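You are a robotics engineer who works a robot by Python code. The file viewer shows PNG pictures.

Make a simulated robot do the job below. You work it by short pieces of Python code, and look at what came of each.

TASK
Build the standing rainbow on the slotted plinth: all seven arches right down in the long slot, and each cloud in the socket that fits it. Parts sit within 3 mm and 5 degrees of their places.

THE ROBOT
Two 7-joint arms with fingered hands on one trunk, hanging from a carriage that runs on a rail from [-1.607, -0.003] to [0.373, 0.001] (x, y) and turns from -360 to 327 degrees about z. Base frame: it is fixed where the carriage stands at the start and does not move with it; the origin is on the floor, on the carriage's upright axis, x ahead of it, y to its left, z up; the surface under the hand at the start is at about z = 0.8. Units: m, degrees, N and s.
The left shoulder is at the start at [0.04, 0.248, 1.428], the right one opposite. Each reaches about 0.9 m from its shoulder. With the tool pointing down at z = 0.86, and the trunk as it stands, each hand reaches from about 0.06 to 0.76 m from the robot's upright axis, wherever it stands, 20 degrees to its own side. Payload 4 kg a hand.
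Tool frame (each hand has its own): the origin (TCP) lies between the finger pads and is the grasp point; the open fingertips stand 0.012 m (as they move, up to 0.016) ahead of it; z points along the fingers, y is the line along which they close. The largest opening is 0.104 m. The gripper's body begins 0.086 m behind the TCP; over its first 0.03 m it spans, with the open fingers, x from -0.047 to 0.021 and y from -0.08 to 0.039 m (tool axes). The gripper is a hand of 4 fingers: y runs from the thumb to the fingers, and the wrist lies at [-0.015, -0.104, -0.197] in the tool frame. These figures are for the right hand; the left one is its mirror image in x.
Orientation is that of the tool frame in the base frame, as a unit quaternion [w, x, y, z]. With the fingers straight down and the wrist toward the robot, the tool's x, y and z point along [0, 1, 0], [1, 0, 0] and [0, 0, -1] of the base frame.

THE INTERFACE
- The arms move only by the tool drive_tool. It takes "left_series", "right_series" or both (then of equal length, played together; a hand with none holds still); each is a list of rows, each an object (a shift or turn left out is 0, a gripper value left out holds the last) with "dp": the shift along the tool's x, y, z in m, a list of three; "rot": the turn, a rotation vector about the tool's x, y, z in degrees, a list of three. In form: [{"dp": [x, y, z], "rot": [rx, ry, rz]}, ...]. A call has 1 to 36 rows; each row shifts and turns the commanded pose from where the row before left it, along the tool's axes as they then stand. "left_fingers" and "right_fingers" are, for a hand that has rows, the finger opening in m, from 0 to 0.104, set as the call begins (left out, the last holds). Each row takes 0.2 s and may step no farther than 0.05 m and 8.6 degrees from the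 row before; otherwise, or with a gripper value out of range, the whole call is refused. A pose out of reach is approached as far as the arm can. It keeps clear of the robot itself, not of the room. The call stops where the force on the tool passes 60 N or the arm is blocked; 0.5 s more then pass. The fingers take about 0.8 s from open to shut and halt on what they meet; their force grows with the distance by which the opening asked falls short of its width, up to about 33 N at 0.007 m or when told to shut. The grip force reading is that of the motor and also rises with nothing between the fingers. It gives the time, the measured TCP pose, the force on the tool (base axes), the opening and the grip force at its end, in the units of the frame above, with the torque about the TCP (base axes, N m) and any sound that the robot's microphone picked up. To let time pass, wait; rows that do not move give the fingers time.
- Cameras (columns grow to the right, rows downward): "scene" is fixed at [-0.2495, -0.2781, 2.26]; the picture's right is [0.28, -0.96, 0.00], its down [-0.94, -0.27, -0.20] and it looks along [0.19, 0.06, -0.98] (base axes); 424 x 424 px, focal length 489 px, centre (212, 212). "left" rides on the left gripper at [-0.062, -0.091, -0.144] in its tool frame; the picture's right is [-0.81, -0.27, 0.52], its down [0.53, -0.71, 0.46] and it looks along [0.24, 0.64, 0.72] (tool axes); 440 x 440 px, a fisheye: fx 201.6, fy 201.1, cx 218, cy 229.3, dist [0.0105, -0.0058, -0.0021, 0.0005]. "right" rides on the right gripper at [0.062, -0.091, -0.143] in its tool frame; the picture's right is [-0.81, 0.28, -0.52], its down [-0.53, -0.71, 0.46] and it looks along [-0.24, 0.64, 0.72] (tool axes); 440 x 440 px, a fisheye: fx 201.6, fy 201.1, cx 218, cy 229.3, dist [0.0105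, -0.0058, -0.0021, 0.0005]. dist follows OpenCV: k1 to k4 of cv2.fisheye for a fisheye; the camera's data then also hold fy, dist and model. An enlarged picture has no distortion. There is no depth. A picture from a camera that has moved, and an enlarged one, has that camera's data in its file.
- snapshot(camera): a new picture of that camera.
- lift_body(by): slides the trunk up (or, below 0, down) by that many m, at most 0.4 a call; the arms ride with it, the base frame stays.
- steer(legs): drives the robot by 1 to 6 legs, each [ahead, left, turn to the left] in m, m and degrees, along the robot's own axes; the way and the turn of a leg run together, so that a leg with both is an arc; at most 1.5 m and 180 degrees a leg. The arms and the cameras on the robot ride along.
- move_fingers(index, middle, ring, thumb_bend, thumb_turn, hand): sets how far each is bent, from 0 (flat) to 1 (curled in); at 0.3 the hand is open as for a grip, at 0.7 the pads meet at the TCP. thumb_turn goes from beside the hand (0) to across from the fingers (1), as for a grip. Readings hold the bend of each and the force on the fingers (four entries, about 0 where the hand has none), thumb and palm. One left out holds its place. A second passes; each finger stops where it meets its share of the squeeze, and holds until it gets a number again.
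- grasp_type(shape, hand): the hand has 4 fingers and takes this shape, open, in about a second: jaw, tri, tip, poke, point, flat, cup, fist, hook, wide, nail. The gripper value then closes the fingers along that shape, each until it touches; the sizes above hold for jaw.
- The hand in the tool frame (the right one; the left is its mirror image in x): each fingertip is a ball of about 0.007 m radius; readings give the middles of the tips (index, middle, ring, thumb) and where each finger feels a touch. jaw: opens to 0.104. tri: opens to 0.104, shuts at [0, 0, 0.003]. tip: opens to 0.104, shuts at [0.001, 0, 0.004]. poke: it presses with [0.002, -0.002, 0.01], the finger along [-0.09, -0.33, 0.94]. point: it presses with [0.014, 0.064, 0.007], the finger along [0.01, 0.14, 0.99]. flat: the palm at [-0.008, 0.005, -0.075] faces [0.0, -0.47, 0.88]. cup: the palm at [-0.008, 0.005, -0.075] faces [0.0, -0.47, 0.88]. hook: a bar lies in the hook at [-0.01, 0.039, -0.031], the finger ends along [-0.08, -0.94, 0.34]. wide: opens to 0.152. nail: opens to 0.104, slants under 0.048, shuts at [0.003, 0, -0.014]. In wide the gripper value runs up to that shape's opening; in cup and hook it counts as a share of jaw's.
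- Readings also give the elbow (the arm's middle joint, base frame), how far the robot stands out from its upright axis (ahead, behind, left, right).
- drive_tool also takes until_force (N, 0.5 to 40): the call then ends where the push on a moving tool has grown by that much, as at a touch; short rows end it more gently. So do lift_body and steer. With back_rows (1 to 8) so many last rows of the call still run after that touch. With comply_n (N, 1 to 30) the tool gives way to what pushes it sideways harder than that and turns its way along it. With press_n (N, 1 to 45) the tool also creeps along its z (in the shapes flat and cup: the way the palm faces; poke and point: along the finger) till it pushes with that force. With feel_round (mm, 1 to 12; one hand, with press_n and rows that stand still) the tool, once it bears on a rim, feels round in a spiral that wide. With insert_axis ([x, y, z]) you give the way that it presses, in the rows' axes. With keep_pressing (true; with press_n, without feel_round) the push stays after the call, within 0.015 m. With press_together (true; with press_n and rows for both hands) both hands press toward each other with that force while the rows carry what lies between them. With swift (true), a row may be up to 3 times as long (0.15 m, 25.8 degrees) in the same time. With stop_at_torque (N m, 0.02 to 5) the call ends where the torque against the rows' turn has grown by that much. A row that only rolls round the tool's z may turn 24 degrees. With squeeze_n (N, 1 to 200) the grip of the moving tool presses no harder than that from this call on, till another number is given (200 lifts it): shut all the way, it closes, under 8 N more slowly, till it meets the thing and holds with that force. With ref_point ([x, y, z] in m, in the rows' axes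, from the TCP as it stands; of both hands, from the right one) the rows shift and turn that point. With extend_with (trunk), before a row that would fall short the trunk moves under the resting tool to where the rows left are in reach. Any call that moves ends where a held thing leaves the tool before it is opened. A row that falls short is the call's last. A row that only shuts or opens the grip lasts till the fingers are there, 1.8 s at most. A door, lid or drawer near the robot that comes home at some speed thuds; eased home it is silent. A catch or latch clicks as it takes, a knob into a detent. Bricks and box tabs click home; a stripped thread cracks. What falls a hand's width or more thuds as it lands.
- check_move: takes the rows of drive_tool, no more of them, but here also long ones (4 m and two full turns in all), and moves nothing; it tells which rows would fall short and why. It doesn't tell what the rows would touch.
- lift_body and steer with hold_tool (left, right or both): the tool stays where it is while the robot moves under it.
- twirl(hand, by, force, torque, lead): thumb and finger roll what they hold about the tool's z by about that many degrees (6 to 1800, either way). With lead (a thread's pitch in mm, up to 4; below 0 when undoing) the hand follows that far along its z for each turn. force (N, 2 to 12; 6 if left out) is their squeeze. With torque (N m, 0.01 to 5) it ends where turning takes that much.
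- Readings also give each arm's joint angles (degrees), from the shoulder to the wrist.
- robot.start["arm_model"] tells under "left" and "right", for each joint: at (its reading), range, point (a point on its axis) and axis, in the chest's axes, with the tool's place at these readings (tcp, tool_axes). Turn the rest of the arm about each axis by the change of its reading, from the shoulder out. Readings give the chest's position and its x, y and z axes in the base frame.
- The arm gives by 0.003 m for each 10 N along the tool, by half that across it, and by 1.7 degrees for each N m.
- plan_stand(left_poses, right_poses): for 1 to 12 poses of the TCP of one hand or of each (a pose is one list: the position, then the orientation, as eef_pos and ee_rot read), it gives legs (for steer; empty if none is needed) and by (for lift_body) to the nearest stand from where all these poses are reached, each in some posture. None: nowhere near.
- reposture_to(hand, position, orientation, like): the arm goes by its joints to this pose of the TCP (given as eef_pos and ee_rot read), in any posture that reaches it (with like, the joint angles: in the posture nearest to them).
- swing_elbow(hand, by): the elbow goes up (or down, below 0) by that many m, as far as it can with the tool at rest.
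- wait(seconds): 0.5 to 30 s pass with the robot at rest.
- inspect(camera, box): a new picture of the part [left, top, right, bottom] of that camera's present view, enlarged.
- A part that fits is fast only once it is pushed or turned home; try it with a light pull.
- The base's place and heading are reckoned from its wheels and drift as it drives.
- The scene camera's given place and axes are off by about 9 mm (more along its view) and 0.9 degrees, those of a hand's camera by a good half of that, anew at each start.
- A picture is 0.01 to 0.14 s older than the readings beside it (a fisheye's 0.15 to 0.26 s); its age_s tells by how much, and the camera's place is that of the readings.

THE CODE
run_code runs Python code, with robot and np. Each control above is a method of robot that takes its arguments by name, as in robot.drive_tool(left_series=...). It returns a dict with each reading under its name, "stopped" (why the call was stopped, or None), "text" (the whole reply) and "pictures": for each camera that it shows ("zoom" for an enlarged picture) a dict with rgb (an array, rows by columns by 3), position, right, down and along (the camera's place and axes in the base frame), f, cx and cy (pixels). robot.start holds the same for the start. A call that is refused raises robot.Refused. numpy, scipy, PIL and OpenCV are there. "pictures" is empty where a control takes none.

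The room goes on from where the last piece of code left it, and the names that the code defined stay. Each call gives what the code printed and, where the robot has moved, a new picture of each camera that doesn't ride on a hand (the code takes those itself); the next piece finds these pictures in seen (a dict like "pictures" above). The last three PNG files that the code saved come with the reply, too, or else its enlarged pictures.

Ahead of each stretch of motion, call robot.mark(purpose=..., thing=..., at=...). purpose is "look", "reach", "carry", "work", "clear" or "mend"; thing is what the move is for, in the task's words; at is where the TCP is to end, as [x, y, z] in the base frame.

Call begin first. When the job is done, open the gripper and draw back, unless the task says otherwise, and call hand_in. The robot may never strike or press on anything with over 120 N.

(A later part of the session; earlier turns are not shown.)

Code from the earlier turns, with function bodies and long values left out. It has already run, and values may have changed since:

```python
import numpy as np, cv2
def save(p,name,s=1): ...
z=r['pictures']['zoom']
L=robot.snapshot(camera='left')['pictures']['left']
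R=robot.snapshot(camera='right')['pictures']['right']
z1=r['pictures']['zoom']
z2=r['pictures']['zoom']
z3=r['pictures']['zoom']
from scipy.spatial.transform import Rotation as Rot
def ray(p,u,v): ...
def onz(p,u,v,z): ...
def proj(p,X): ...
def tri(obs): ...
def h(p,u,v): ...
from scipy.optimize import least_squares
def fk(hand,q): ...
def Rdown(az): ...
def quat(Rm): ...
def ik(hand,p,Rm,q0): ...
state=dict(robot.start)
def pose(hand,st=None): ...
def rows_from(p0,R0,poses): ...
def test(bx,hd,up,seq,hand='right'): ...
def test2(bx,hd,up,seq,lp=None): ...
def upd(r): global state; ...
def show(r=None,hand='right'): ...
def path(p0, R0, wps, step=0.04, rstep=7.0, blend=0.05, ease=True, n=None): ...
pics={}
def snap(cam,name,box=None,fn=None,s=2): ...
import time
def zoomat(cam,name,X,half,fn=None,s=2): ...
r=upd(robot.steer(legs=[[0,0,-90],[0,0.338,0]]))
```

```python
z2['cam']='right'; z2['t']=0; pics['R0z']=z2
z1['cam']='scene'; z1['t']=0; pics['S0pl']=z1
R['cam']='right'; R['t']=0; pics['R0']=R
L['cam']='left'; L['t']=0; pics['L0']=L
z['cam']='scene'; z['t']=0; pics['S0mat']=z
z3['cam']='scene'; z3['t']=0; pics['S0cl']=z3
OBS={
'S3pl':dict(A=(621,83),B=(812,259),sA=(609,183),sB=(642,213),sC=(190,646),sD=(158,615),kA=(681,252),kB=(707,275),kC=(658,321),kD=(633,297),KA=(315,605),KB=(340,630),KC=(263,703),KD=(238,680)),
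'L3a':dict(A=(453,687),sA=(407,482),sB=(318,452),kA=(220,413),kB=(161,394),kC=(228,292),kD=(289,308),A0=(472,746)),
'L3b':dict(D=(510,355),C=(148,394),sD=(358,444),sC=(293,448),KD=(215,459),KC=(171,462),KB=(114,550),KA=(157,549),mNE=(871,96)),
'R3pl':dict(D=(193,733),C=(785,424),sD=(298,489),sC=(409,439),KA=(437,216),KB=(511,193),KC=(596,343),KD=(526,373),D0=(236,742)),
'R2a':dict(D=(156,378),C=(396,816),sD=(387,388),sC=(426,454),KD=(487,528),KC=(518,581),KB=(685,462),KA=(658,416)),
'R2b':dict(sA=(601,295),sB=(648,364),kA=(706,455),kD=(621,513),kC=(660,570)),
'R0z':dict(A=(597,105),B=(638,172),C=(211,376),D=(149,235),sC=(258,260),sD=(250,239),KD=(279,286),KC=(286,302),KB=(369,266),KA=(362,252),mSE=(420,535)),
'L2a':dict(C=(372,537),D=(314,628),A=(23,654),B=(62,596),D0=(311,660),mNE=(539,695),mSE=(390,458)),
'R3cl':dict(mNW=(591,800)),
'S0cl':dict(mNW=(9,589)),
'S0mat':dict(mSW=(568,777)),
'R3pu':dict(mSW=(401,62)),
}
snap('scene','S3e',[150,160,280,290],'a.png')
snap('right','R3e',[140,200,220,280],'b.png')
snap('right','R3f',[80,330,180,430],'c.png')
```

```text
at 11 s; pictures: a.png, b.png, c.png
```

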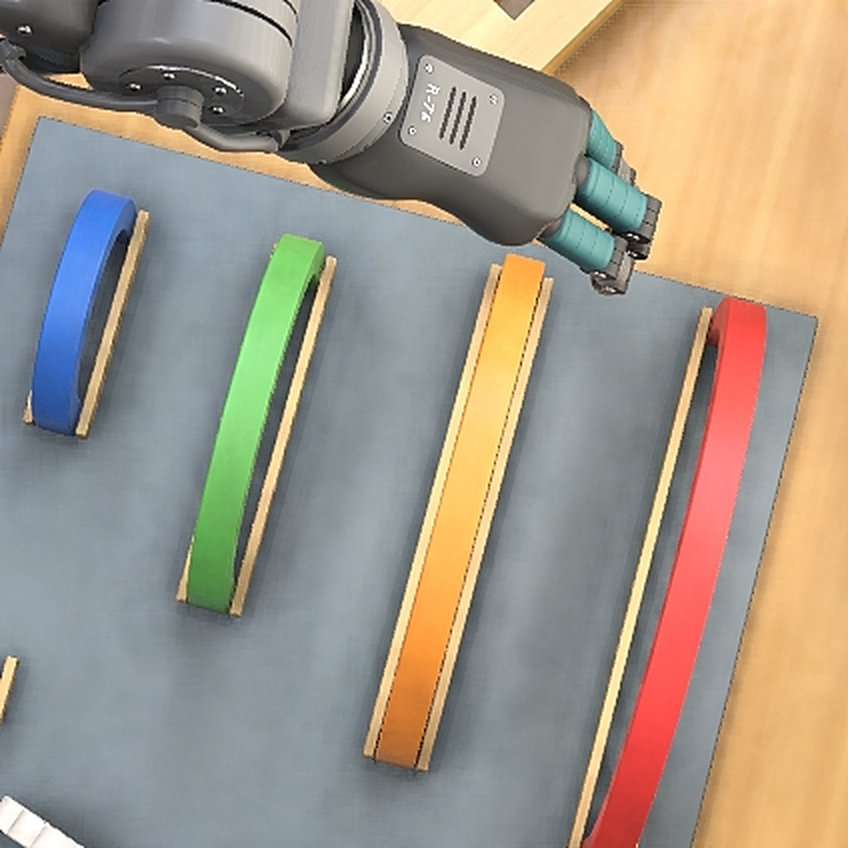

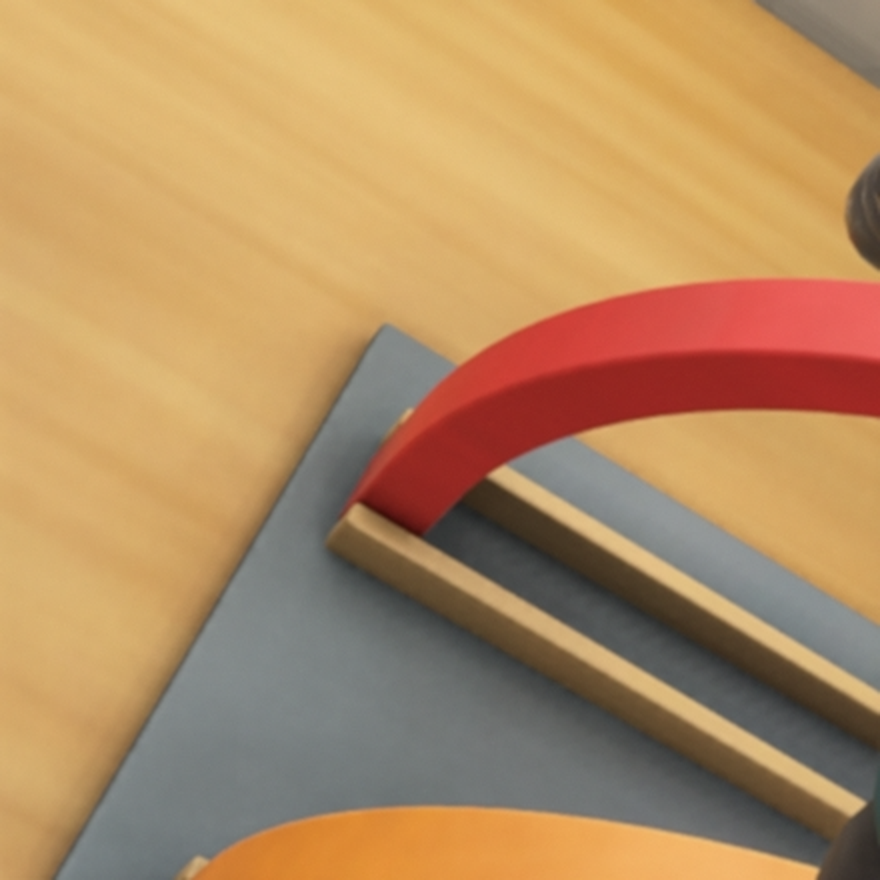

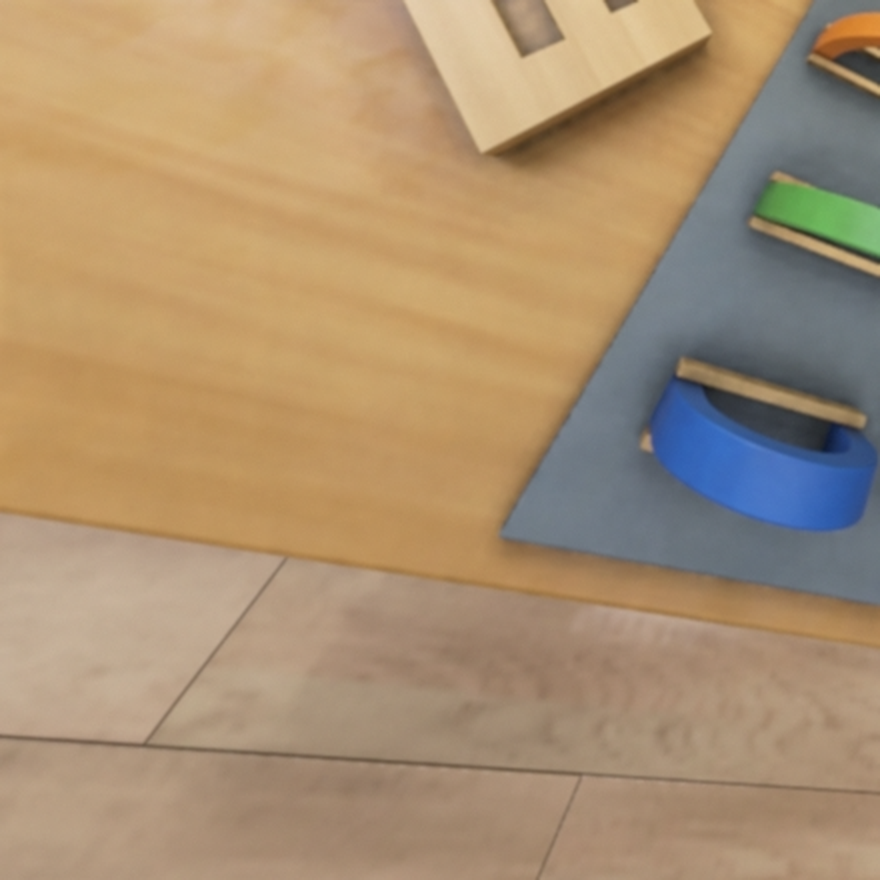

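```python
OBS['S3e']=dict(mNE=(40,116),mSE=(818,317))
OBS['R3e']=dict(mSE=(385,323))
OBS['R3f']=dict(mNE=(501,537),D=(482,153),C=(712,35),sD=(523,57),sC=(565,37))
snap('right','R3tip',[208,195,258,245],'a.png')
snap('right','R3th',[168,298,218,348],'b.png')
snap('left','L3tip',[165,190,225,250],'c.png')
for n,cam in(('R3tip','right'),('R3th','right'),('L3tip','left')):
    p=pics[n]; P,Rm=p['tool']; print(n,p['f'],2*proj(p,P+np.array(state[cam+'_fingertips'])@Rm.T)+.5)
for n,p in pics.items():
    if 'tool' in p:
        P,Rm=p['tool']; print(n,Rm.T@(p['position']-P),Rm.T@p['along'],Rm.T@p['right'])
```

```text
R3tip 1641.4 [[ 335.5278  463.5064]
 [ 519.7636  588.8342]
 [ 760.307   695.4006]
 [-209.5408 2366.4947]]
R3th 1338.3 [[  943.6363 -1058.8089]
 [ 1093.8511  -956.6241]
 [ 1289.976   -869.7362]
 [  499.2197   492.7746]]
L3tip 1428.1 [[ 673.2491  482.8579]
 [ 509.5279  592.7524]
 [ 293.7126  678.3203]
 [1178.53   2178.3445]]
R1 [ 0.061  -0.0922 -0.1424] [-0.2446  0.6439  0.7249] [-0.811   0.2741 -0.517 ]
R1z [ 0.061  -0.0922 -0.1424] [-0.2446  0.6439  0.7249] [-0.811   0.2741 -0.517 ]
R2 [ 0.0625 -0.0919 -0.1424] [-0.2441  0.6445  0.7246] [-0.8105  0.2747 -0.5173]
L2 [-0.0614 -0.0906 -0.1433] [0.2445 0.6451 0.7239] [-0.809  -0.2758  0.519 ]
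R2a [ 0.0625 -0.0919 -0.1424] [-0.2441  0.6445  0.7246] [-0.8105  0.2747 -0.5173]
R2b [ 0.0625 -0.0919 -0.1424] [-0.2441  0.6445  0.7246] [-0.8105  0.2747 -0.5173]
L2a [-0.0614 -0.0906 -0.1433] [0.2445 0.6451 0.7239] [-0.809  -0.2758  0.519 ]
L2b0 [-0.0614 -0.0906 -0.1433] [0.2445 0.6451 0.7239] [-0.809  -0.2758  0.519 ]
L2b1 [-0.0614 -0.0906 -0.1433] [0.2445 0.6451 0.7239] [-0.809  -0.2758  0.519 ]
R2c [ 0.0625 -0.0919 -0.1424] [-0.2441  0.6445  0.7246] [-0.8105  0.2747 -0.5173]
R3 [ 0.0611 -0.0907 -0.1443] [-0.2431  0.6453  0.7242] [-0.8102  0.2755 -0.5174]
L3 [-0.0609 -0.089  -0.1459] [0.2426 0.645  0.7246] [-0.8113 -0.2747  0.516 ]
L3a [-0.0609 -0.089  -0.1459] [0.2426 0.645  0.7246] [-0.8113 -0.2747  0.516 ]
L3b [-0.0609 -0.089  -0.1459] [0.2426 0.645  0.7246] [-0.8113 -0.2747  0.516 ]
R3cl [ 0.0611 -0.0907 -0.1443] [-0.2431  0.6453  0.7242] [-0.8102  0.2755 -0.5174]
R3pu [ 0.0611 -0.0907 -0.1443] [-0.2431  0.6453  0.7242] [-0.8102  0.2755 -0.5174]
R3pl [ 0.0611 -0.0907 -0.1443] [-0.2431  0.6453  0.7242] [-0.8102  0.2755 -0.5174]
R3e [ 0.0611 -0.0907 -0.1443] [-0.2431  0.6453  0.7242] [-0.8102  0.2755 -0.5174]
R3f [ 0.0611 -0.0907 -0.1443] [-0.2431  0.6453  0.7242] [-0.8102  0.2755 -0.5174]
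R3tip [ 0.0611 -0.0907 -0.1443] [-0.2431  0.6453  0.7242] [-0.8102  0.2755 -0.5174]
R3th [ 0.0611 -0.0907 -0.1443] [-0.2431  0.6453  0.7242] [-0.8102  0.2755 -0.5174]
L3tip [-0.0609 -0.089  -0.1459] [0.2426 0.645  0.7246] [-0.8113 -0.2747  0.516 ]
at 11 s; pictures: a.png, b.png, c.png
```

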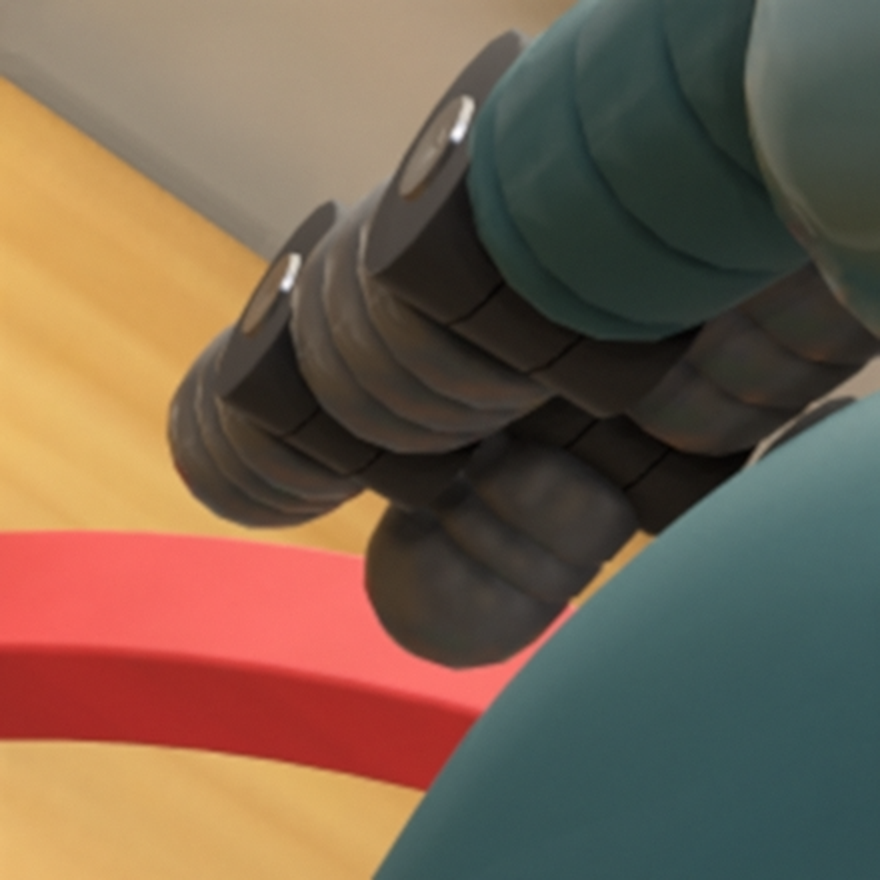

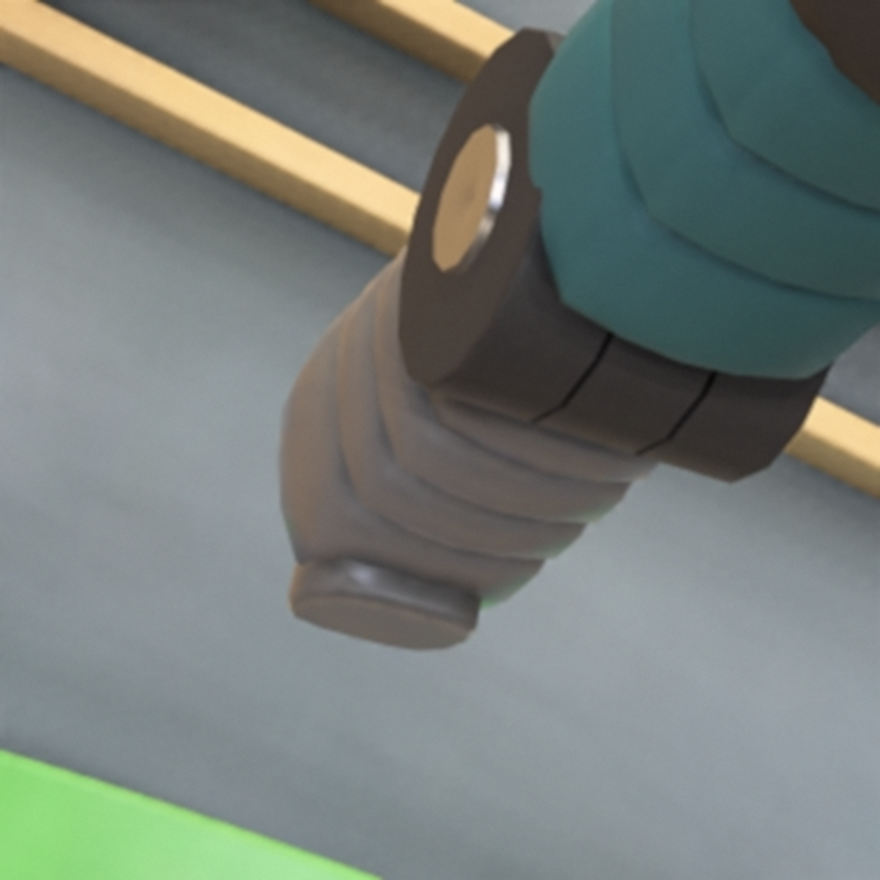

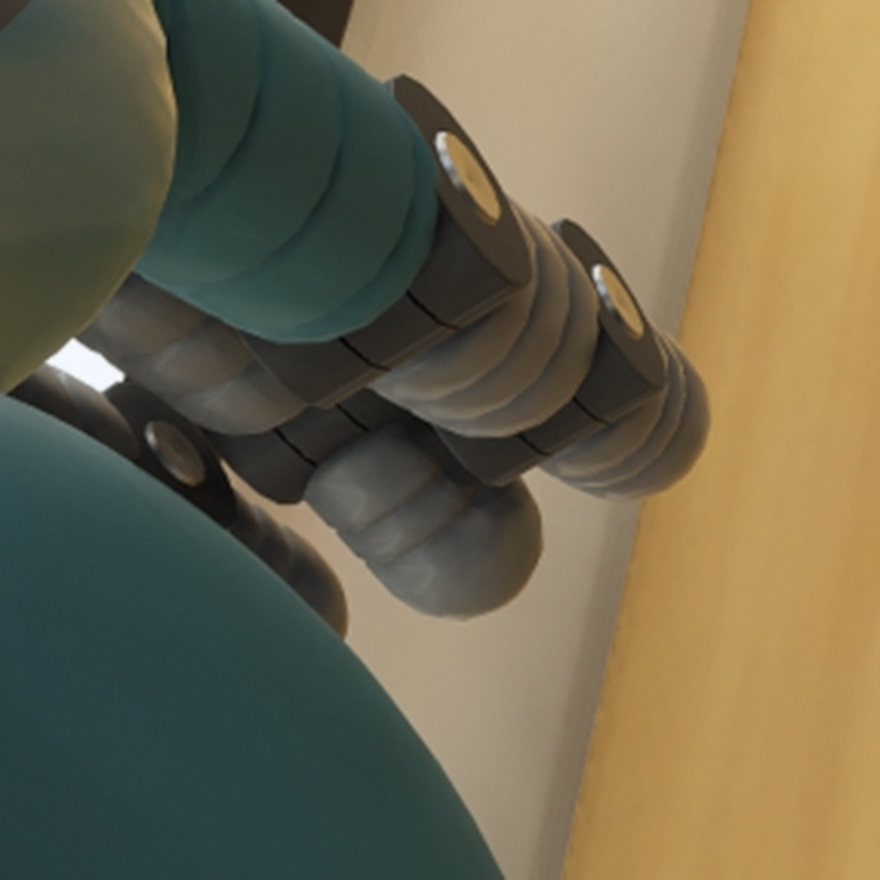

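```python
def camR(p): 
    M=np.c_[p['right'],p['down'],p['along']]; U,_,Vt=np.linalg.svd(M); return U@Vt
NOM={}
for cam in('right','left'):
    seen_t={p['t']:p for p in pics.values() if p['cam']==cam and 'tool' in p}
    NOM[cam]=(np.array([0.062,-0.091,-0.143]) if cam=='right' else np.array([-0.062,-0.091,-0.144]),Rot.from_matrix([p['tool'][1].T@camR(p) for p in seen_t.values()]).mean().as_matrix())
def withpose(p,pos,Rm):
    q=dict(p); q['position']=pos; q['right'],q['down'],q['along']=Rm.T; return q
def rv(v): return Rot.from_rotvec(v).as_matrix()
def stopkey(p): return (p['cam'],p['t'])
G=dict(px=0.33,py=-0.259,pyaw=np.radians(-30.4),pz=0.83,tz=0.8,hl=0.172,n1=0.03,n2=-0.08,sl=0.134,sw=0.0095,ks=0.105,kl=0.014,kn=-0.033,kw=0.0075,Ks=-0.095,Kl=0.023,Kn=-0.033,Kw=0.0075,
       mx=-0.16,my=-0.22,myaw=0.,mlx=0.255,mly=0.19,mz=0.806,bx=0.,by=0.,byaw=0.)
for c in('right','left','scene'):
    for k in range(6): G[f'{c}{k}']=0.
def plR(G): 
    c,s=np.cos(G['pyaw']),np.sin(G['pyaw']); return np.array([[c,-s,0],[s,c,0],[0,0,1]])
def PW(G,s,n,dz=0): return np.array([G['px'],G['py'],G['pz']])+plR(G)@np.array([s,n,dz])
def model(G):
    M={}
    def rect(pre,s0,s1,n0,n1):
        M[pre+'A']=PW(G,s1,n1);M[pre+'B']=PW(G,s1,n0);M[pre+'C']=PW(G,s0,n0);M[pre+'D']=PW(G,s0,n1)
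    rect('',-G['hl'],G['hl'],G['n2'],G['n1']); rect('s',-G['sl'],G['sl'],-G['sw'],G['sw'])
    rect('k',G['ks']-G['kl'],G['ks']+G['kl'],G['kn']-G['kw'],G['kn']+G['kw']); rect('K',G['Ks']-G['Kl'],G['Ks']+G['Kl'],G['Kn']-G['Kw'],G['Kn']+G['Kw'])
    for k in 'ABCD': M[k+'0']=np.r_[M[k][:2],G['tz']]
    c,s=np.cos(G['myaw']),np.sin(G['myaw'])
    for k,(a,b) in dict(mNE=(1,1),mSE=(1,-1),mSW=(-1,-1),mNW=(-1,1)).items():
        M[k]=np.array([G['mx']+c*a*G['mlx']-s*b*G['mly'],G['my']+s*a*G['mlx']+c*b*G['mly'],G['mz']])
    return M
def corr(p,G_=None):
    G_=G_ or G; c=p['cam']; e=np.array([G_[f'{c}{k}'] for k in range(6)])
    pos=np.array(p['position'],float); Rm=p.setdefault('_R',camR(p))
    pos=pos+Rm@e[:3]; Rm=Rm@rv(e[3:])
    if c!='scene':
        key=f"{c}@{p['t']}"
        if key+'_0' in G_:
            d=np.array([G_[f'{key}_{k}'] for k in range(6)]); pos=pos+d[:3]; Rm=rv(d[3:])@Rm
        if p['t']<10:
            Rb=rv([0,0,G_['byaw']]); pos=Rb@pos+[G_['bx'],G_['by'],0]; Rm=Rb@Rm
    return withpose(p,pos,Rm)
def toolcam(p,G_=None):
    G_=G_ or G; c=p['cam']; e=np.array([G_[f'{c}{k}'] for k in range(6)]); pos,Rm=NOM[c]
    return withpose(p,pos+Rm@e[:3],Rm@rv(e[3:]))
TIPS=[('R3tip',state['right_fingertips'][1],(463,570)),('R3tip',state['right_fingertips'][0],(268,432)),('R3th',state['right_fingertips'][3],(415,470)),
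      ('L3tip',state['left_fingertips'][1],(458,537)),('L3tip',state['left_fingertips'][0],(627,412))]
EDG=[]  # (pic, ptA, ptB, uv array)
def angres(p,X,u,v):
    d=X-p['position']; d/=np.linalg.norm(d); r=ray(p,u,v); e=np.cross(r,d); 
    a=np.cross(r,p['down']); a/=np.linalg.norm(a); b=np.cross(r,a); return np.array([e@a,e@b])
def rays(p,uv):
    if p.get('model')=='fisheye': return np.array([ray(p,*x) for x in uv])
    d=np.c_[(uv[:,0]-p['cx'])/p['f'],(uv[:,1]-p['cy'])/p['f'],np.ones(len(uv))]@np.array([p['right'],p['down'],p['along']])
    return d/np.linalg.norm(d,axis=1)[:,None]
def solve(verbose=True,wc=1.0):
    for n in list(OBS)+[e[0] for e in EDG]:
        p=pics[n]
        if p['cam']!='scene':
            for k in range(6): G.setdefault(f"{p['cam']}@{p['t']}_{k}",0.)
    keys=list(G)
    def res(x,det=False):
        g=dict(zip(keys,x)); M=model(g); out=[]; D=[]; C={n:corr(pics[n],g) for n in set(list(OBS)+[e[0] for e in EDG])}
        for n,o in OBS.items():
            p=C[n]
            for k,(u,v) in o.items():
                e=(proj(p,M[k])[0]-[u/2-.25,v/2-.25]); out+=list(e/0.8*wc); D.append((n,k,e))
        for n,a,b,uv in EDG:
            p=C[n]; ab=proj(p,np.array([M[a],M[b]])); t=ab[1]-ab[0]; t/=np.linalg.norm(t); e=(uv-ab[0])@np.array([-t[1],t[0]])
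            out+=list(e/0.3/np.sqrt(max(1,len(e)/3))); D.append((n,a+'-'+b,np.array([e.mean(),e.std()])))
        for n,X,(u,v) in TIPS:
            p=toolcam(pics[n],g); e=angres(p,np.array(X),u/2,v/2)*0.19; out+=list(e/0.001); D.append((n,'tip mm',e*1000))
        for c,(st,sr) in dict(right=(0.003,0.3),left=(0.003,0.3),scene=(0.008,0.6)).items():
            out+=[g[f'{c}{k}']/st for k in range(3)]+[g[f'{c}{k}']/np.radians(sr) for k in range(3,6)]
        for k in keys:
            if '@' in k: out.append(g[k]/(0.0007 if int(k[-1])<3 else np.radians(0.1)))
        out+=[g['bx']/0.005,g['by']/0.004,g['byaw']/np.radians(0.5)]
        return D if det else np.array(out)
    s=least_squares(res,[G[k] for k in keys],x_scale=0.001,loss='soft_l1')
    G.update(zip(keys,s.x)); sd=dict(zip(keys,np.sqrt(np.diag(np.linalg.pinv(s.jac.T@s.jac)))))
    if verbose:
        print('cost',s.cost,len(s.fun))
        print(', '.join(f"{k}={G[k]*1000:.1f}±{sd[k]*1000:.1f}" for k in keys if '@' not in k)); print('yaw',np.degrees(G['pyaw']))
        print([(n,k,np.round(e,1).tolist()) for n,k,e in res(s.x,True) if np.abs(e).max()>(1.2 if '-' not in k else 0.7)])
solve()
```

```text
cost 23.357406841145682 227
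px=327.0±1.0, py=-267.8±1.2, pyaw=-522.6±3.0, pz=832.1±1.7, tz=800.9±2.0, hl=169.0±0.5, n1=36.6±0.2, n2=-72.5±0.3, sl=133.0±0.4, sw=9.3±0.1, ks=117.6±0.4, kl=14.3±0.2, kn=-39.9±0.2, kw=7.3±0.1, Ks=-107.4±0.3, Kl=22.3±0.1, Kn=-39.7±0.2, Kw=7.2±0.1, mx=-162.9±1.8, my=-228.1±1.6, myaw=2.4±3.0, mlx=258.8±0.9, mly=188.8±0.6, mz=804.7±1.9, bx=-3.7±1.9, by=-3.2±1.5, byaw=1.8±2.3, right0=4.8±0.8, right1=2.2±0.8, right2=0.3±1.5, right3=5.3±2.6, right4=3.7±2.3, right5=-0.6±2.5, left0=-0.1±1.1, left1=1.9±1.1, left2=-0.8±2.0, left3=-5.2±3.4, left4=7.4±3.4, left5=-0.4±2.6, scene0=0.7±6.4, scene1=6.8±6.7, scene2=-1.0±4.1, scene3=-4.2±4.5, scene4=23.0±4.4, scene5=15.9±3.0
yaw -29.94142855040559
[('R3pl', 'D0', [-1.7, -0.0])]
at 11 s; pictures: none, as the robot has not moved
```

```python
from scipy.ndimage import map_coordinates, gaussian_filter, gaussian_filter1d
HUE=dict(red=(0,14),orange=(28,9),yellow=(50,9),green=(110,28),teal=(177,16),blue=(220,14),purple=(277,22))
def ishue(rgb,name,smin=0.4):
    hsv=cv2.cvtColor(np.float32(rgb).reshape(-1,1,3)/255,cv2.COLOR_RGB2HSV).reshape(-1,3); h0,w=HUE[name]
    if name in('orange','yellow'): smin=0.62
    return (np.abs((hsv[:,0]-h0+180)%360-180)<w)&(hsv[:,1]>smin)
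def arch_outline(ro,ri,leg,n=40):
    a=np.linspace(0,np.pi,n+1); zz=np.linspace(0,leg,4)[:-1]
    o=[(ro,z) for z in zz]+list(zip(ro*np.cos(a),leg+ro*np.sin(a)))+[(-ro,z) for z in zz[::-1]]
    i=[(ri,z) for z in zz]+list(zip(ri*np.cos(a),leg+ri*np.sin(a)))+[(-ri,z) for z in zz[::-1]]
    f=lambda A,B:[tuple(np.array(A)+(np.array(B)-A)*t) for t in(0.25,0.5,0.75)]
    return np.array(o+f(o[-1],i[-1])+i[::-1]+f(i[0],o[0]))
def poseR(P): return rv([0,0,P['yaw']])@rv([P['roll'],0,0])@rv([0,P['pitch'],0])
def solid(P):
    o=arch_outline(P['ro'],P['ri'],P['leg']); Rm=poseR(P); c=np.array([P['x'],P['y'],P['z']])
    F=np.c_[o[:,0],np.full(len(o),P['th']/2),o[:,1]]; B=F*[1,-1,1]
    return F@Rm.T+c,B@Rm.T+c
def samples(P,solid=solid,ncross=60):
    F,B=solid(P); N=len(F)
    X=[F,B]; T=[np.roll(F,-1,0)-np.roll(F,1,0),np.roll(B,-1,0)-np.roll(B,1,0)]
    for t in(0.3,0.5,0.7): X.append(F+(B-F)*t); T.append(B-F)
    return np.vstack(X),np.vstack(T),F,B
def silhouette(p,F,B,ss=2):
    H=p['rgb'].shape[0]; m=np.zeros((H*ss,H*ss),np.uint8); f=proj(p,F); b=proj(p,B)
    cv=lambda a: np.int32(np.round(np.clip((a+.5)*ss-.5,-2e4,2e4)*16))
    cv2.fillPoly(m,[cv(f)],1,shift=4); cv2.fillPoly(m,[cv(b)],1,shift=4)
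    for i in range(len(f)):
        j=(i+1)%len(f); cv2.fillConvexPoly(m,cv(np.array([f[i],f[j],b[j],b[i]])),1,shift=4)
    return m
def findedges(p,P,name,w,zmin=None,solid=solid,inside=None):
    X,T,F,B=samples(P,solid); m=silhouette(p,F,B); H=p['rgb'].shape[0]
    uv=proj(p,X); t=proj(p,X+T*0.01)-uv; t/=np.linalg.norm(t,axis=1)[:,None]+1e-12; nr=np.c_[-t[:,1],t[:,0]]
    g=lambda q: map_coordinates(m,[(q[:,1]+.5)*2-.5,(q[:,0]+.5)*2-.5],order=0)
    a,b=g(uv+nr*1.2),g(uv-nr*1.2); ok=(a!=b)&(uv.min(1)>w+6)&(uv.max(1)<H-w-6)
    nr=np.where((a>b)[:,None],-nr,nr)   # outward
    N=len(F); ok[2*N:]&=(g(uv+nr*0.7)==0)[2*N:]
    if zmin is not None: ok&=X[:,2]>zmin
    im=p.setdefault('_im',gaussian_filter(np.float32(p['rgb']),(0.7,0.7,0))); out=[]
    d=np.arange(-w-4,w+4.01,0.25); inside=inside or (lambda c: ishue(c,name))
    for i in np.where(ok)[0]:
        q=uv[i]+d[:,None]*nr[i]; pr=np.mean([np.stack([map_coordinates(im[...,c],[q[:,1]+k*t[i,1],q[:,0]+k*t[i,0]],order=1) for c in range(3)],1) for k in(-1,0,1)],0)
        gr=np.linalg.norm(gaussian_filter1d(pr,3,axis=0,order=1),axis=1); ins=inside(pr)
        c=[j for j in range(15,len(d)-15) if gr[j]>=gr[j-1] and gr[j]>gr[j+1] and gr[j]>0.8 and ins[j-14] and not ins[j+14]]
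        if not c: continue
        j=max(c,key=lambda j:gr[j]/(1+(d[j]/w)**2)); e=0.5*(gr[j-1]-gr[j+1])/(gr[j-1]-2*gr[j]+gr[j+1])
        out.append((i,uv[i]+(d[j]+0.25*e)*nr[i],nr[i]))
    return out
def fit(P,name,cams,free,ws=(10,5,3),zmin=None,prior=None,solid=solid,inside=None,verbose=True):
    P=dict(P); P0=dict(P); prior=prior or {}
    for w in ws:
        E=[findedges(p,P,name,w,zmin,solid,inside) for p in cams]
        E=[(p,np.array([e[0] for e in L_]),np.array([e[1] for e in L_]),np.array([e[2] for e in L_])) for p,L_ in zip(cams,E) if L_]
        def res(x):
            Q=dict(P); Q.update(zip(free,x)); X=samples(Q,solid)[0]
            return np.concatenate([((proj(p,X[i])-uv)*nr).sum(1)*p.get('wt',1) for p,i,uv,nr in E]+[[(Q[k]-P0[k])/s*2 for k,s in prior.items()]])
        s=least_squares(res,[P[k] for k in free],x_scale=0.001,loss='cauchy',f_scale=max(0.4,w/6)); P.update(zip(free,s.x))
    if verbose:
        sd=np.sqrt(np.diag(np.linalg.pinv(s.jac.T@s.jac)))*1.5
        print(name,' '.join(f"{k}={np.degrees(P[k]):.2f}±{np.degrees(e):.2f}" if k in('yaw','roll','pitch') else f"{k}={P[k]*1000:.1f}±{e*1000:.1f}" for k,e in zip(free,sd)),'n',[len(e[1]) for e in E],'med',np.round(np.median(np.abs(s.fun)),2))
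    P['_E']=E
    return P
def overlay(p,polys=(),pts=(),s=2,col=(255,255,0)):
    im=cv2.resize(p['rgb'],None,fx=s,fy=s,interpolation=cv2.INTER_CUBIC).copy()
    for X in polys: cv2.polylines(im,[np.int32(np.clip((proj(p,X)+.5)*s-.5,-2e4,2e4)*16)],True,col,1,cv2.LINE_AA,4)
    for u in pts: cv2.circle(im,tuple(np.int32(((np.array(u)+.5)*s-.5)*16)),24,(0,255,0),-1,cv2.LINE_AA,4)
    return im
def ov(P,cams,fn,solid=solid,s=2):
    ims=[overlay(p,solid(P),[u for q,i,uv,nr in P.get('_E',[]) if q is p for u in uv],s) for p in cams]
    H=max(i.shape[0] for i in ims); save(np.hstack([np.pad(i,((0,H-i.shape[0]),(0,0),(0,0))) for i in ims]),fn)
def C(n): return corr(pics[n])
mz=G['mz']
for n,uv in dict(pur1=(330,695),pur2=(412,732),teal1=(458,478),teal2=(414,657),yel1=(588,483),yel2=(526,745),cl1a=(257,420),cl1b=(331,469),cl2a=(201,490),cl2b=(168,617),red2=(598,459)).items(): print(n,onz(*h(C('S0mat'),*uv),mz+0.015))
for n,uv in dict(b1=(114,198),b2=(54,431),g1=(302,243),g2=(208,610),o1=(525,258),o2=(396,766),r1=(742,303)).items(): print(n,onz(*h(C('S3e'),*uv),mz+0.015))
```

```text
pur1 [-0.4068 -0.2246  0.8197]
pur2 [-0.4171 -0.2926  0.8197]
teal1 [-0.2232 -0.2772  0.8197]
teal2 [-0.3632 -0.2795  0.8197]
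yel1 [-0.2008 -0.3771  0.8197]
yel2 [-0.4042 -0.3795  0.8197]
cl1a [-0.2203 -0.112   0.8197]
cl1b [-0.242  -0.1788  0.8197]
cl2a [-0.2837 -0.0849  0.8197]
cl2b [-0.3827 -0.0879  0.8197]
red2 [-0.1807 -0.3802  0.8197]
b1 [ 0.063  -0.0855  0.8197]
b2 [-0.0497 -0.089   0.8197]
g1 [ 0.065  -0.1753  0.8197]
g2 [-0.1107 -0.1789  0.8197]
o1 [ 0.0849 -0.277   0.8197]
o2 [-0.1566 -0.2791  0.8197]
r1 [ 0.0904 -0.3794  0.8197]
at 11 s; pictures: none, as the robot has not moved
```

```python
def zoomc(cam,name,X,half,fn=None,s=2):
    # zoom on a point given in the corrected frame
    p=robot.snapshot(camera=cam)['pictures'][cam]; p['cam']=cam; p['t']=state['time_s']
    u,v=proj(corr(p),np.array(X,float))[0]; W=p['rgb'].shape[0]
    u=np.clip(u,half,W-half); v=np.clip(v,half,W-half)
    return corr(snap(cam,name,[u-half,v-half,u+half,v+half],fn,s))
names=['purple','blue','teal','green','yellow','orange','red']
init=dict(purple=(-0.412,-0.2586,81.4),blue=(0.003,-0.087,0),teal=(-0.293,-0.278,0),green=(-0.025,-0.177,0),yellow=(-0.302,-0.378,0),orange=(-0.038,-0.278,0),red=(-0.048,-0.379,0))
AR={}; VW={}
for k,n in enumerate(names):
    ro=0.039+0.0155*k; x,y,a=init[n]
    P=dict(x=x,y=y,z=mz,yaw=np.radians(a),roll=0.,pitch=0.,ro=ro,ri=ro-0.0148,leg=0.015,th=0.017)
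    cs=[zoomc('scene',n+'S',(x,y,mz+ro/2),max(35,ro*400)),zoomc('right',n+'R',(x,y,mz+ro/2),{'purple':25,'teal':35,'yellow':40}.get(n,ro*560+12)),zoomc('left',n+'L',(x,y,mz+ro/2),{'purple':18,'teal':20,'yellow':25}.get(n,36))]
    VW[n]=cs
    AR[n]=fit(P,n,cs,['x','y','yaw','ro','ri','leg','th'],ws=(14,8,4,3),zmin=mz+0.016,prior=dict(leg=0.004,ri=0.002,th=0.002))
ov(AR['purple'],VW['purple'],'a.png',s=1.4); ov(AR['blue'],VW['blue'],'b.png',s=1.4); ov(AR['red'],VW['red'],'c.png',s=1.4)
```

```text
purple x=-415.3±0.2 y=-259.4±0.2 yaw=84.61±0.31 ro=38.8±0.2 ri=24.4±0.3 leg=27.8±0.4 th=17.4±0.3 n [99, 85, 86] med 0.32
blue x=6.6±0.3 y=-88.5±0.2 yaw=-0.02±0.20 ro=53.9±0.5 ri=40.5±0.8 leg=29.4±0.8 th=17.5±0.3 n [84, 81, 75] med 0.16
teal x=-292.7±0.3 y=-277.8±0.1 yaw=0.02±0.13 ro=70.2±0.3 ri=59.0±0.9 leg=27.9±0.6 th=18.3±0.2 n [163, 66, 53] med 0.31
green x=-23.3±0.5 y=-178.2±0.1 yaw=0.06±0.12 ro=85.5±0.7 ri=71.0±1.6 leg=29.1±1.3 th=17.5±0.2 n [76, 67, 60] med 0.29
yellow x=-302.4±0.3 y=-377.9±0.1 yaw=0.13±0.11 ro=101.4±0.4 ri=87.3±0.8 leg=29.0±0.7 th=17.7±0.2 n [88, 31, 33] med 0.2
orange x=-38.1±0.7 y=-278.1±0.2 yaw=-0.04±0.12 ro=115.3±1.0 ri=103.0±1.0 leg=30.3±1.6 th=19.3±0.3 n [99, 71, 49] med 0.56
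red x=-47.3±0.4 y=-377.5±0.1 yaw=0.13±0.08 ro=132.0±0.6 ri=118.3±0.6 leg=29.5±0.9 th=17.6±0.3 n [84, 62, 72] med 0.19
at 11 s; pictures: a.png, b.png, c.png
```

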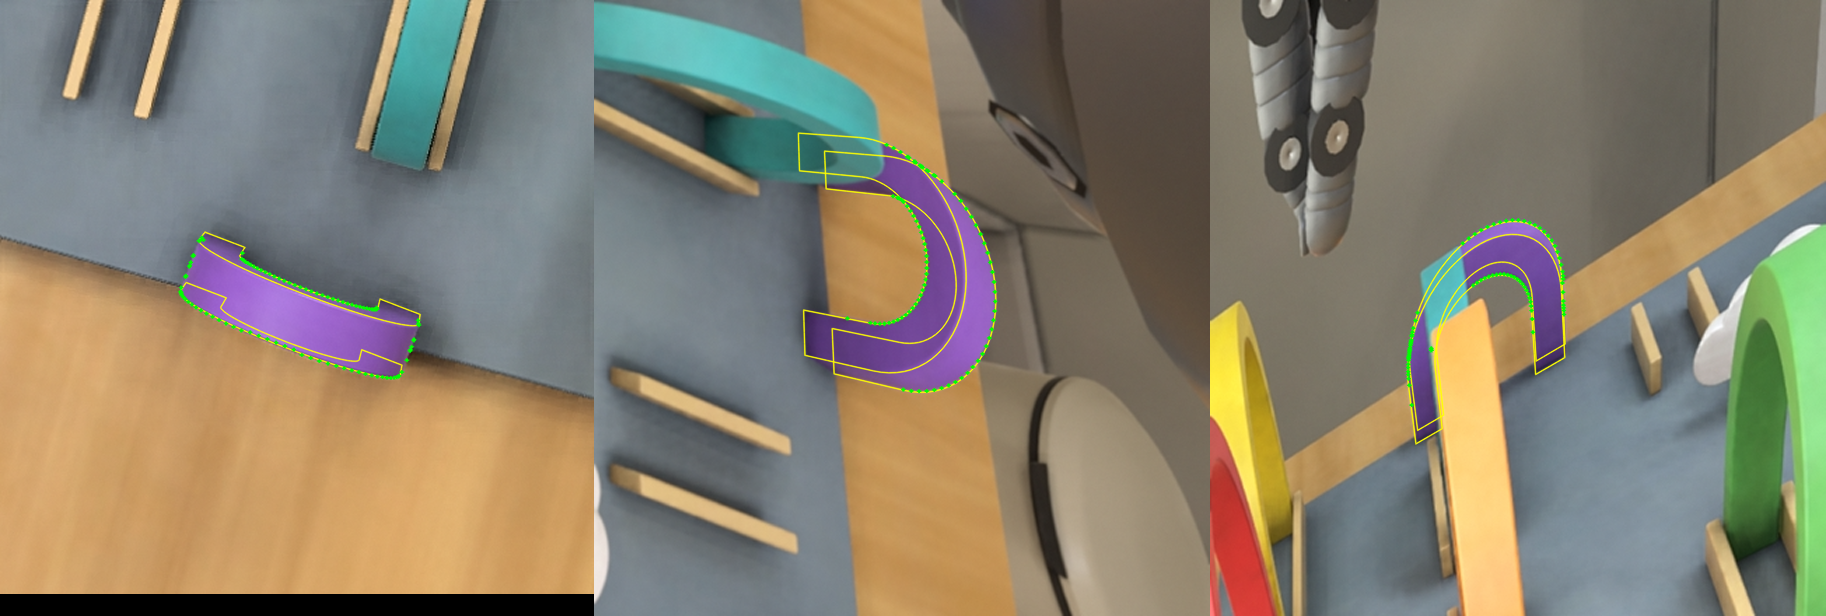

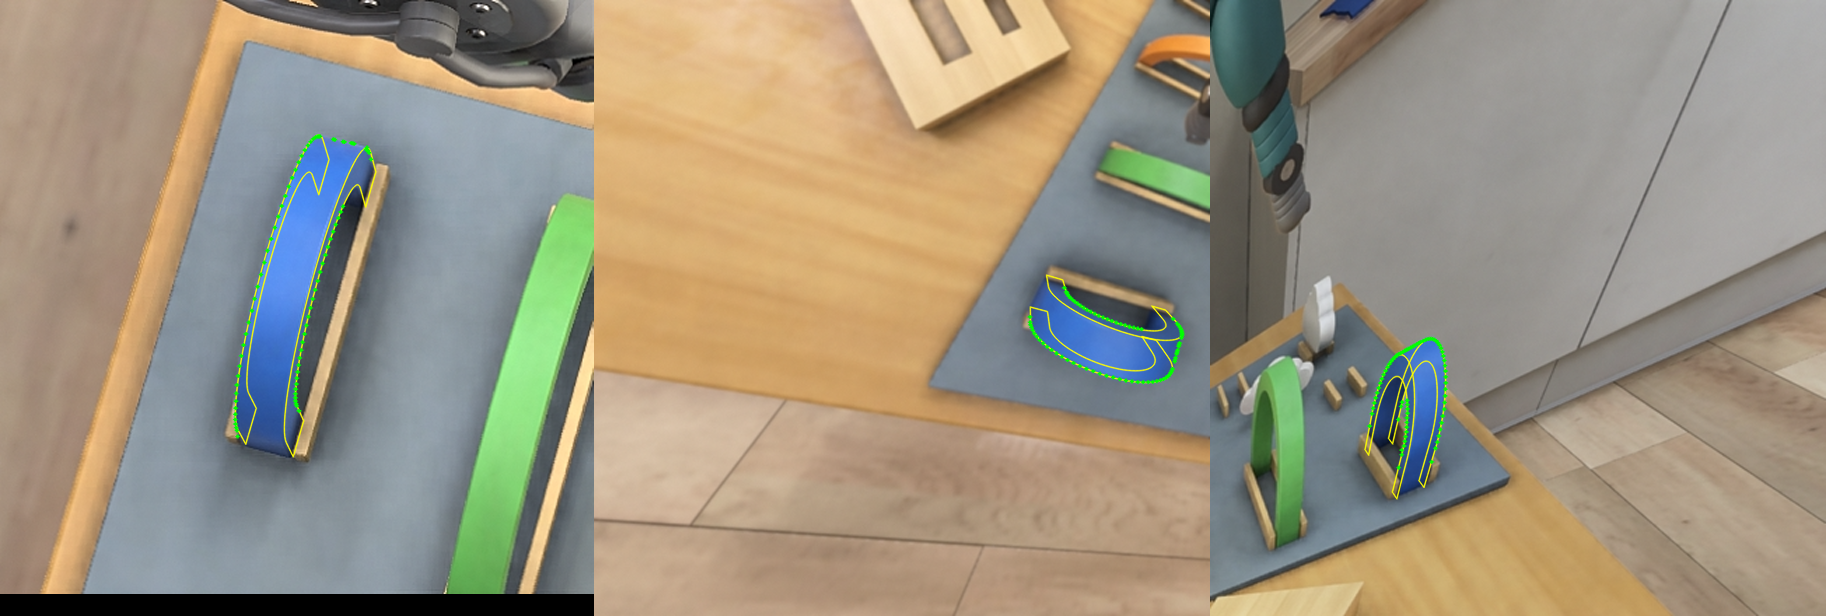

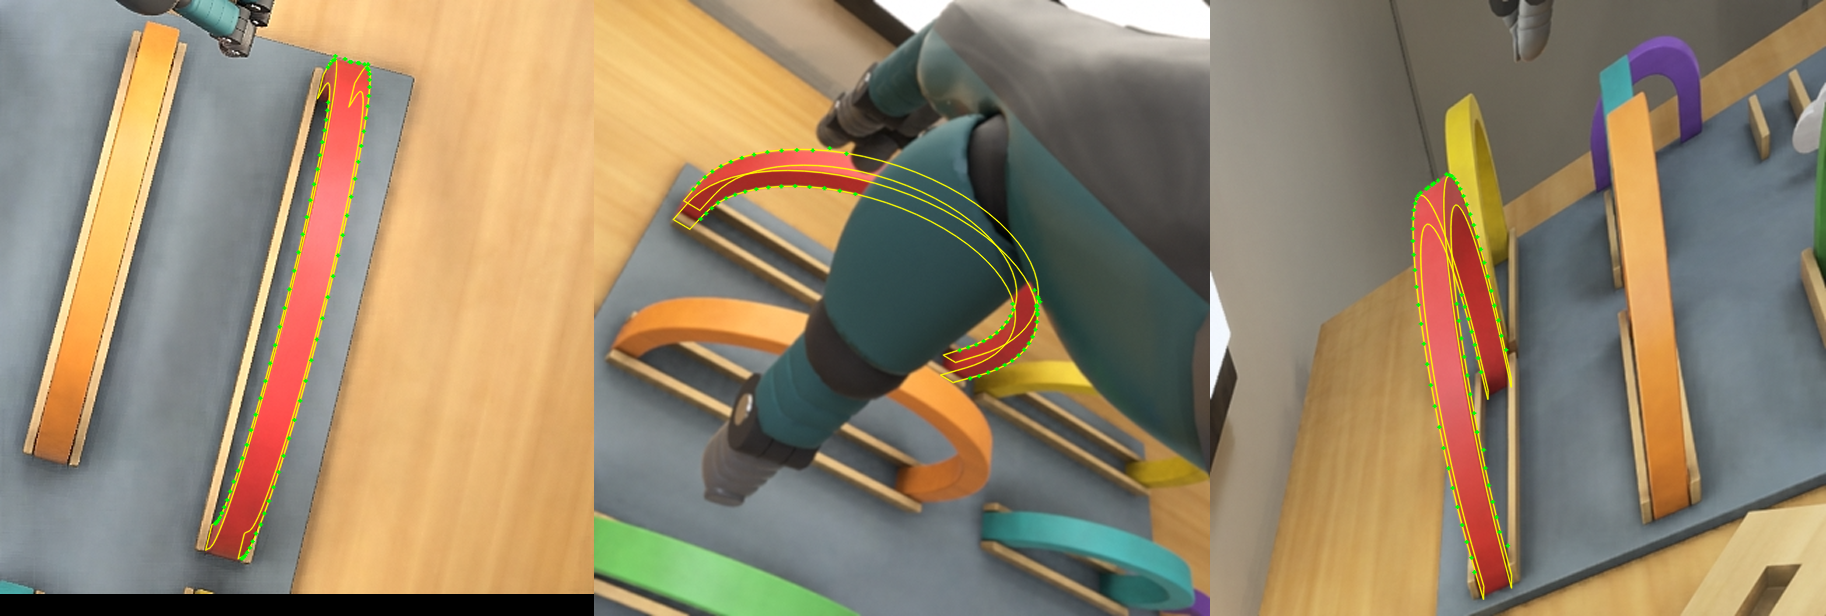

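```python
cmd=list(pose('right'))
def go(wps,fingers=None,step=0.04,rstep=7.0,blend=0.06,n=None,check=True,hold=0,ease=True,**kw):
    global cmd
    ps=path(cmd[0],cmd[1],wps,step,rstep,blend,ease,n); rows=rows_from(cmd[0],cmd[1],ps)+[dict(dp=[0,0,0])]*hold
    if check:
        t=robot.check_move(right_series=rows)['text']
        if 'every row is in reach' not in t: print('NOT MOVED:',t); return None
    if fingers is not None: kw['right_fingers']=fingers
    r=upd(robot.drive_tool(right_series=rows,**kw))
    cmd=list(pose('right')) if r['stopped'] else [np.array(ps[-1][0]),ps[-1][1]]
    show(); print('   rows',len(rows),'read-cmd mm',np.round((pose('right')[0]-ps[-1][0])*1000,1),'tips',r['right_fingertips'])
    extra=[l for l in r['text'].split('\n') if ':' not in l or any(w in l for w in('sound','heard','touch','short','stopp'))]
    if extra: print('   ',extra)
    return r
P=AR['purple']; az=np.degrees(P['yaw'])+90-360; Rg=Rdown(az)
pg=np.array([P['x'],P['y'],0.870])+0.0025*Rg[:,0]
robot.mark(purpose='reach',thing='purple arch',at=[float(v) for v in pg])
r=upd(robot.grasp_type(shape='tri',hand='right')); print(r['right_fingertips'],r['right_bend'])
go([((-0.2,-0.26,1.02),Rdown(-145)),((pg[0]+0.01,pg[1],0.97),Rg),(pg+[0,0,0.04],Rg)],fingers=0.044)
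time.sleep(0.3)
snap('right','R4',fn='a.png')
cs=[zoomc('right','R4p',(P['x'],P['y'],0.85),50),zoomc('left','L4p',(P['x'],P['y'],0.89),20)]
ov(dict(P,_E=[]),cs,'b.png')
```

```text
[[0.0091, 0.057, 0.003], [-0.0087, 0.0584, 0.0047], [-0.0251, -0.0056, -0.0513], [-0.0003, -0.0584, 0.0025]] [0.31, 0.3, 0.93, 0.3, 0.97]
t=16.1 stop=None right p=[-0.4138 -0.2615  0.9125] az=174.73 zax=[ 0.0016  0.0042 -1.    ] F=[-0.6, 0.3, 0.2] M=[-0.01, 0.0, -0.05] w=0.0442 gf=0.1 ff=[0.0, 0.0, 0.1, 0.0, 0.1, 0.0]
   q=[-8.3, 24.3, 39.3, 69.7, -8.7, -59.5, 63.1] elbow=[-0.0622, -0.0201, 1.1975] chest=[0.3355, 0.0003, 1.4874]
   rows 18 read-cmd mm [1.8 0.4 2.5] tips [[0.0079, 0.0296, 0.0037], [-0.0087, 0.0294, 0.0024], [-0.0243, -0.0067, -0.0554], [0.0001, -0.0302, 0.003]]
at 16 s; pictures: scene, a.png, b.png
```

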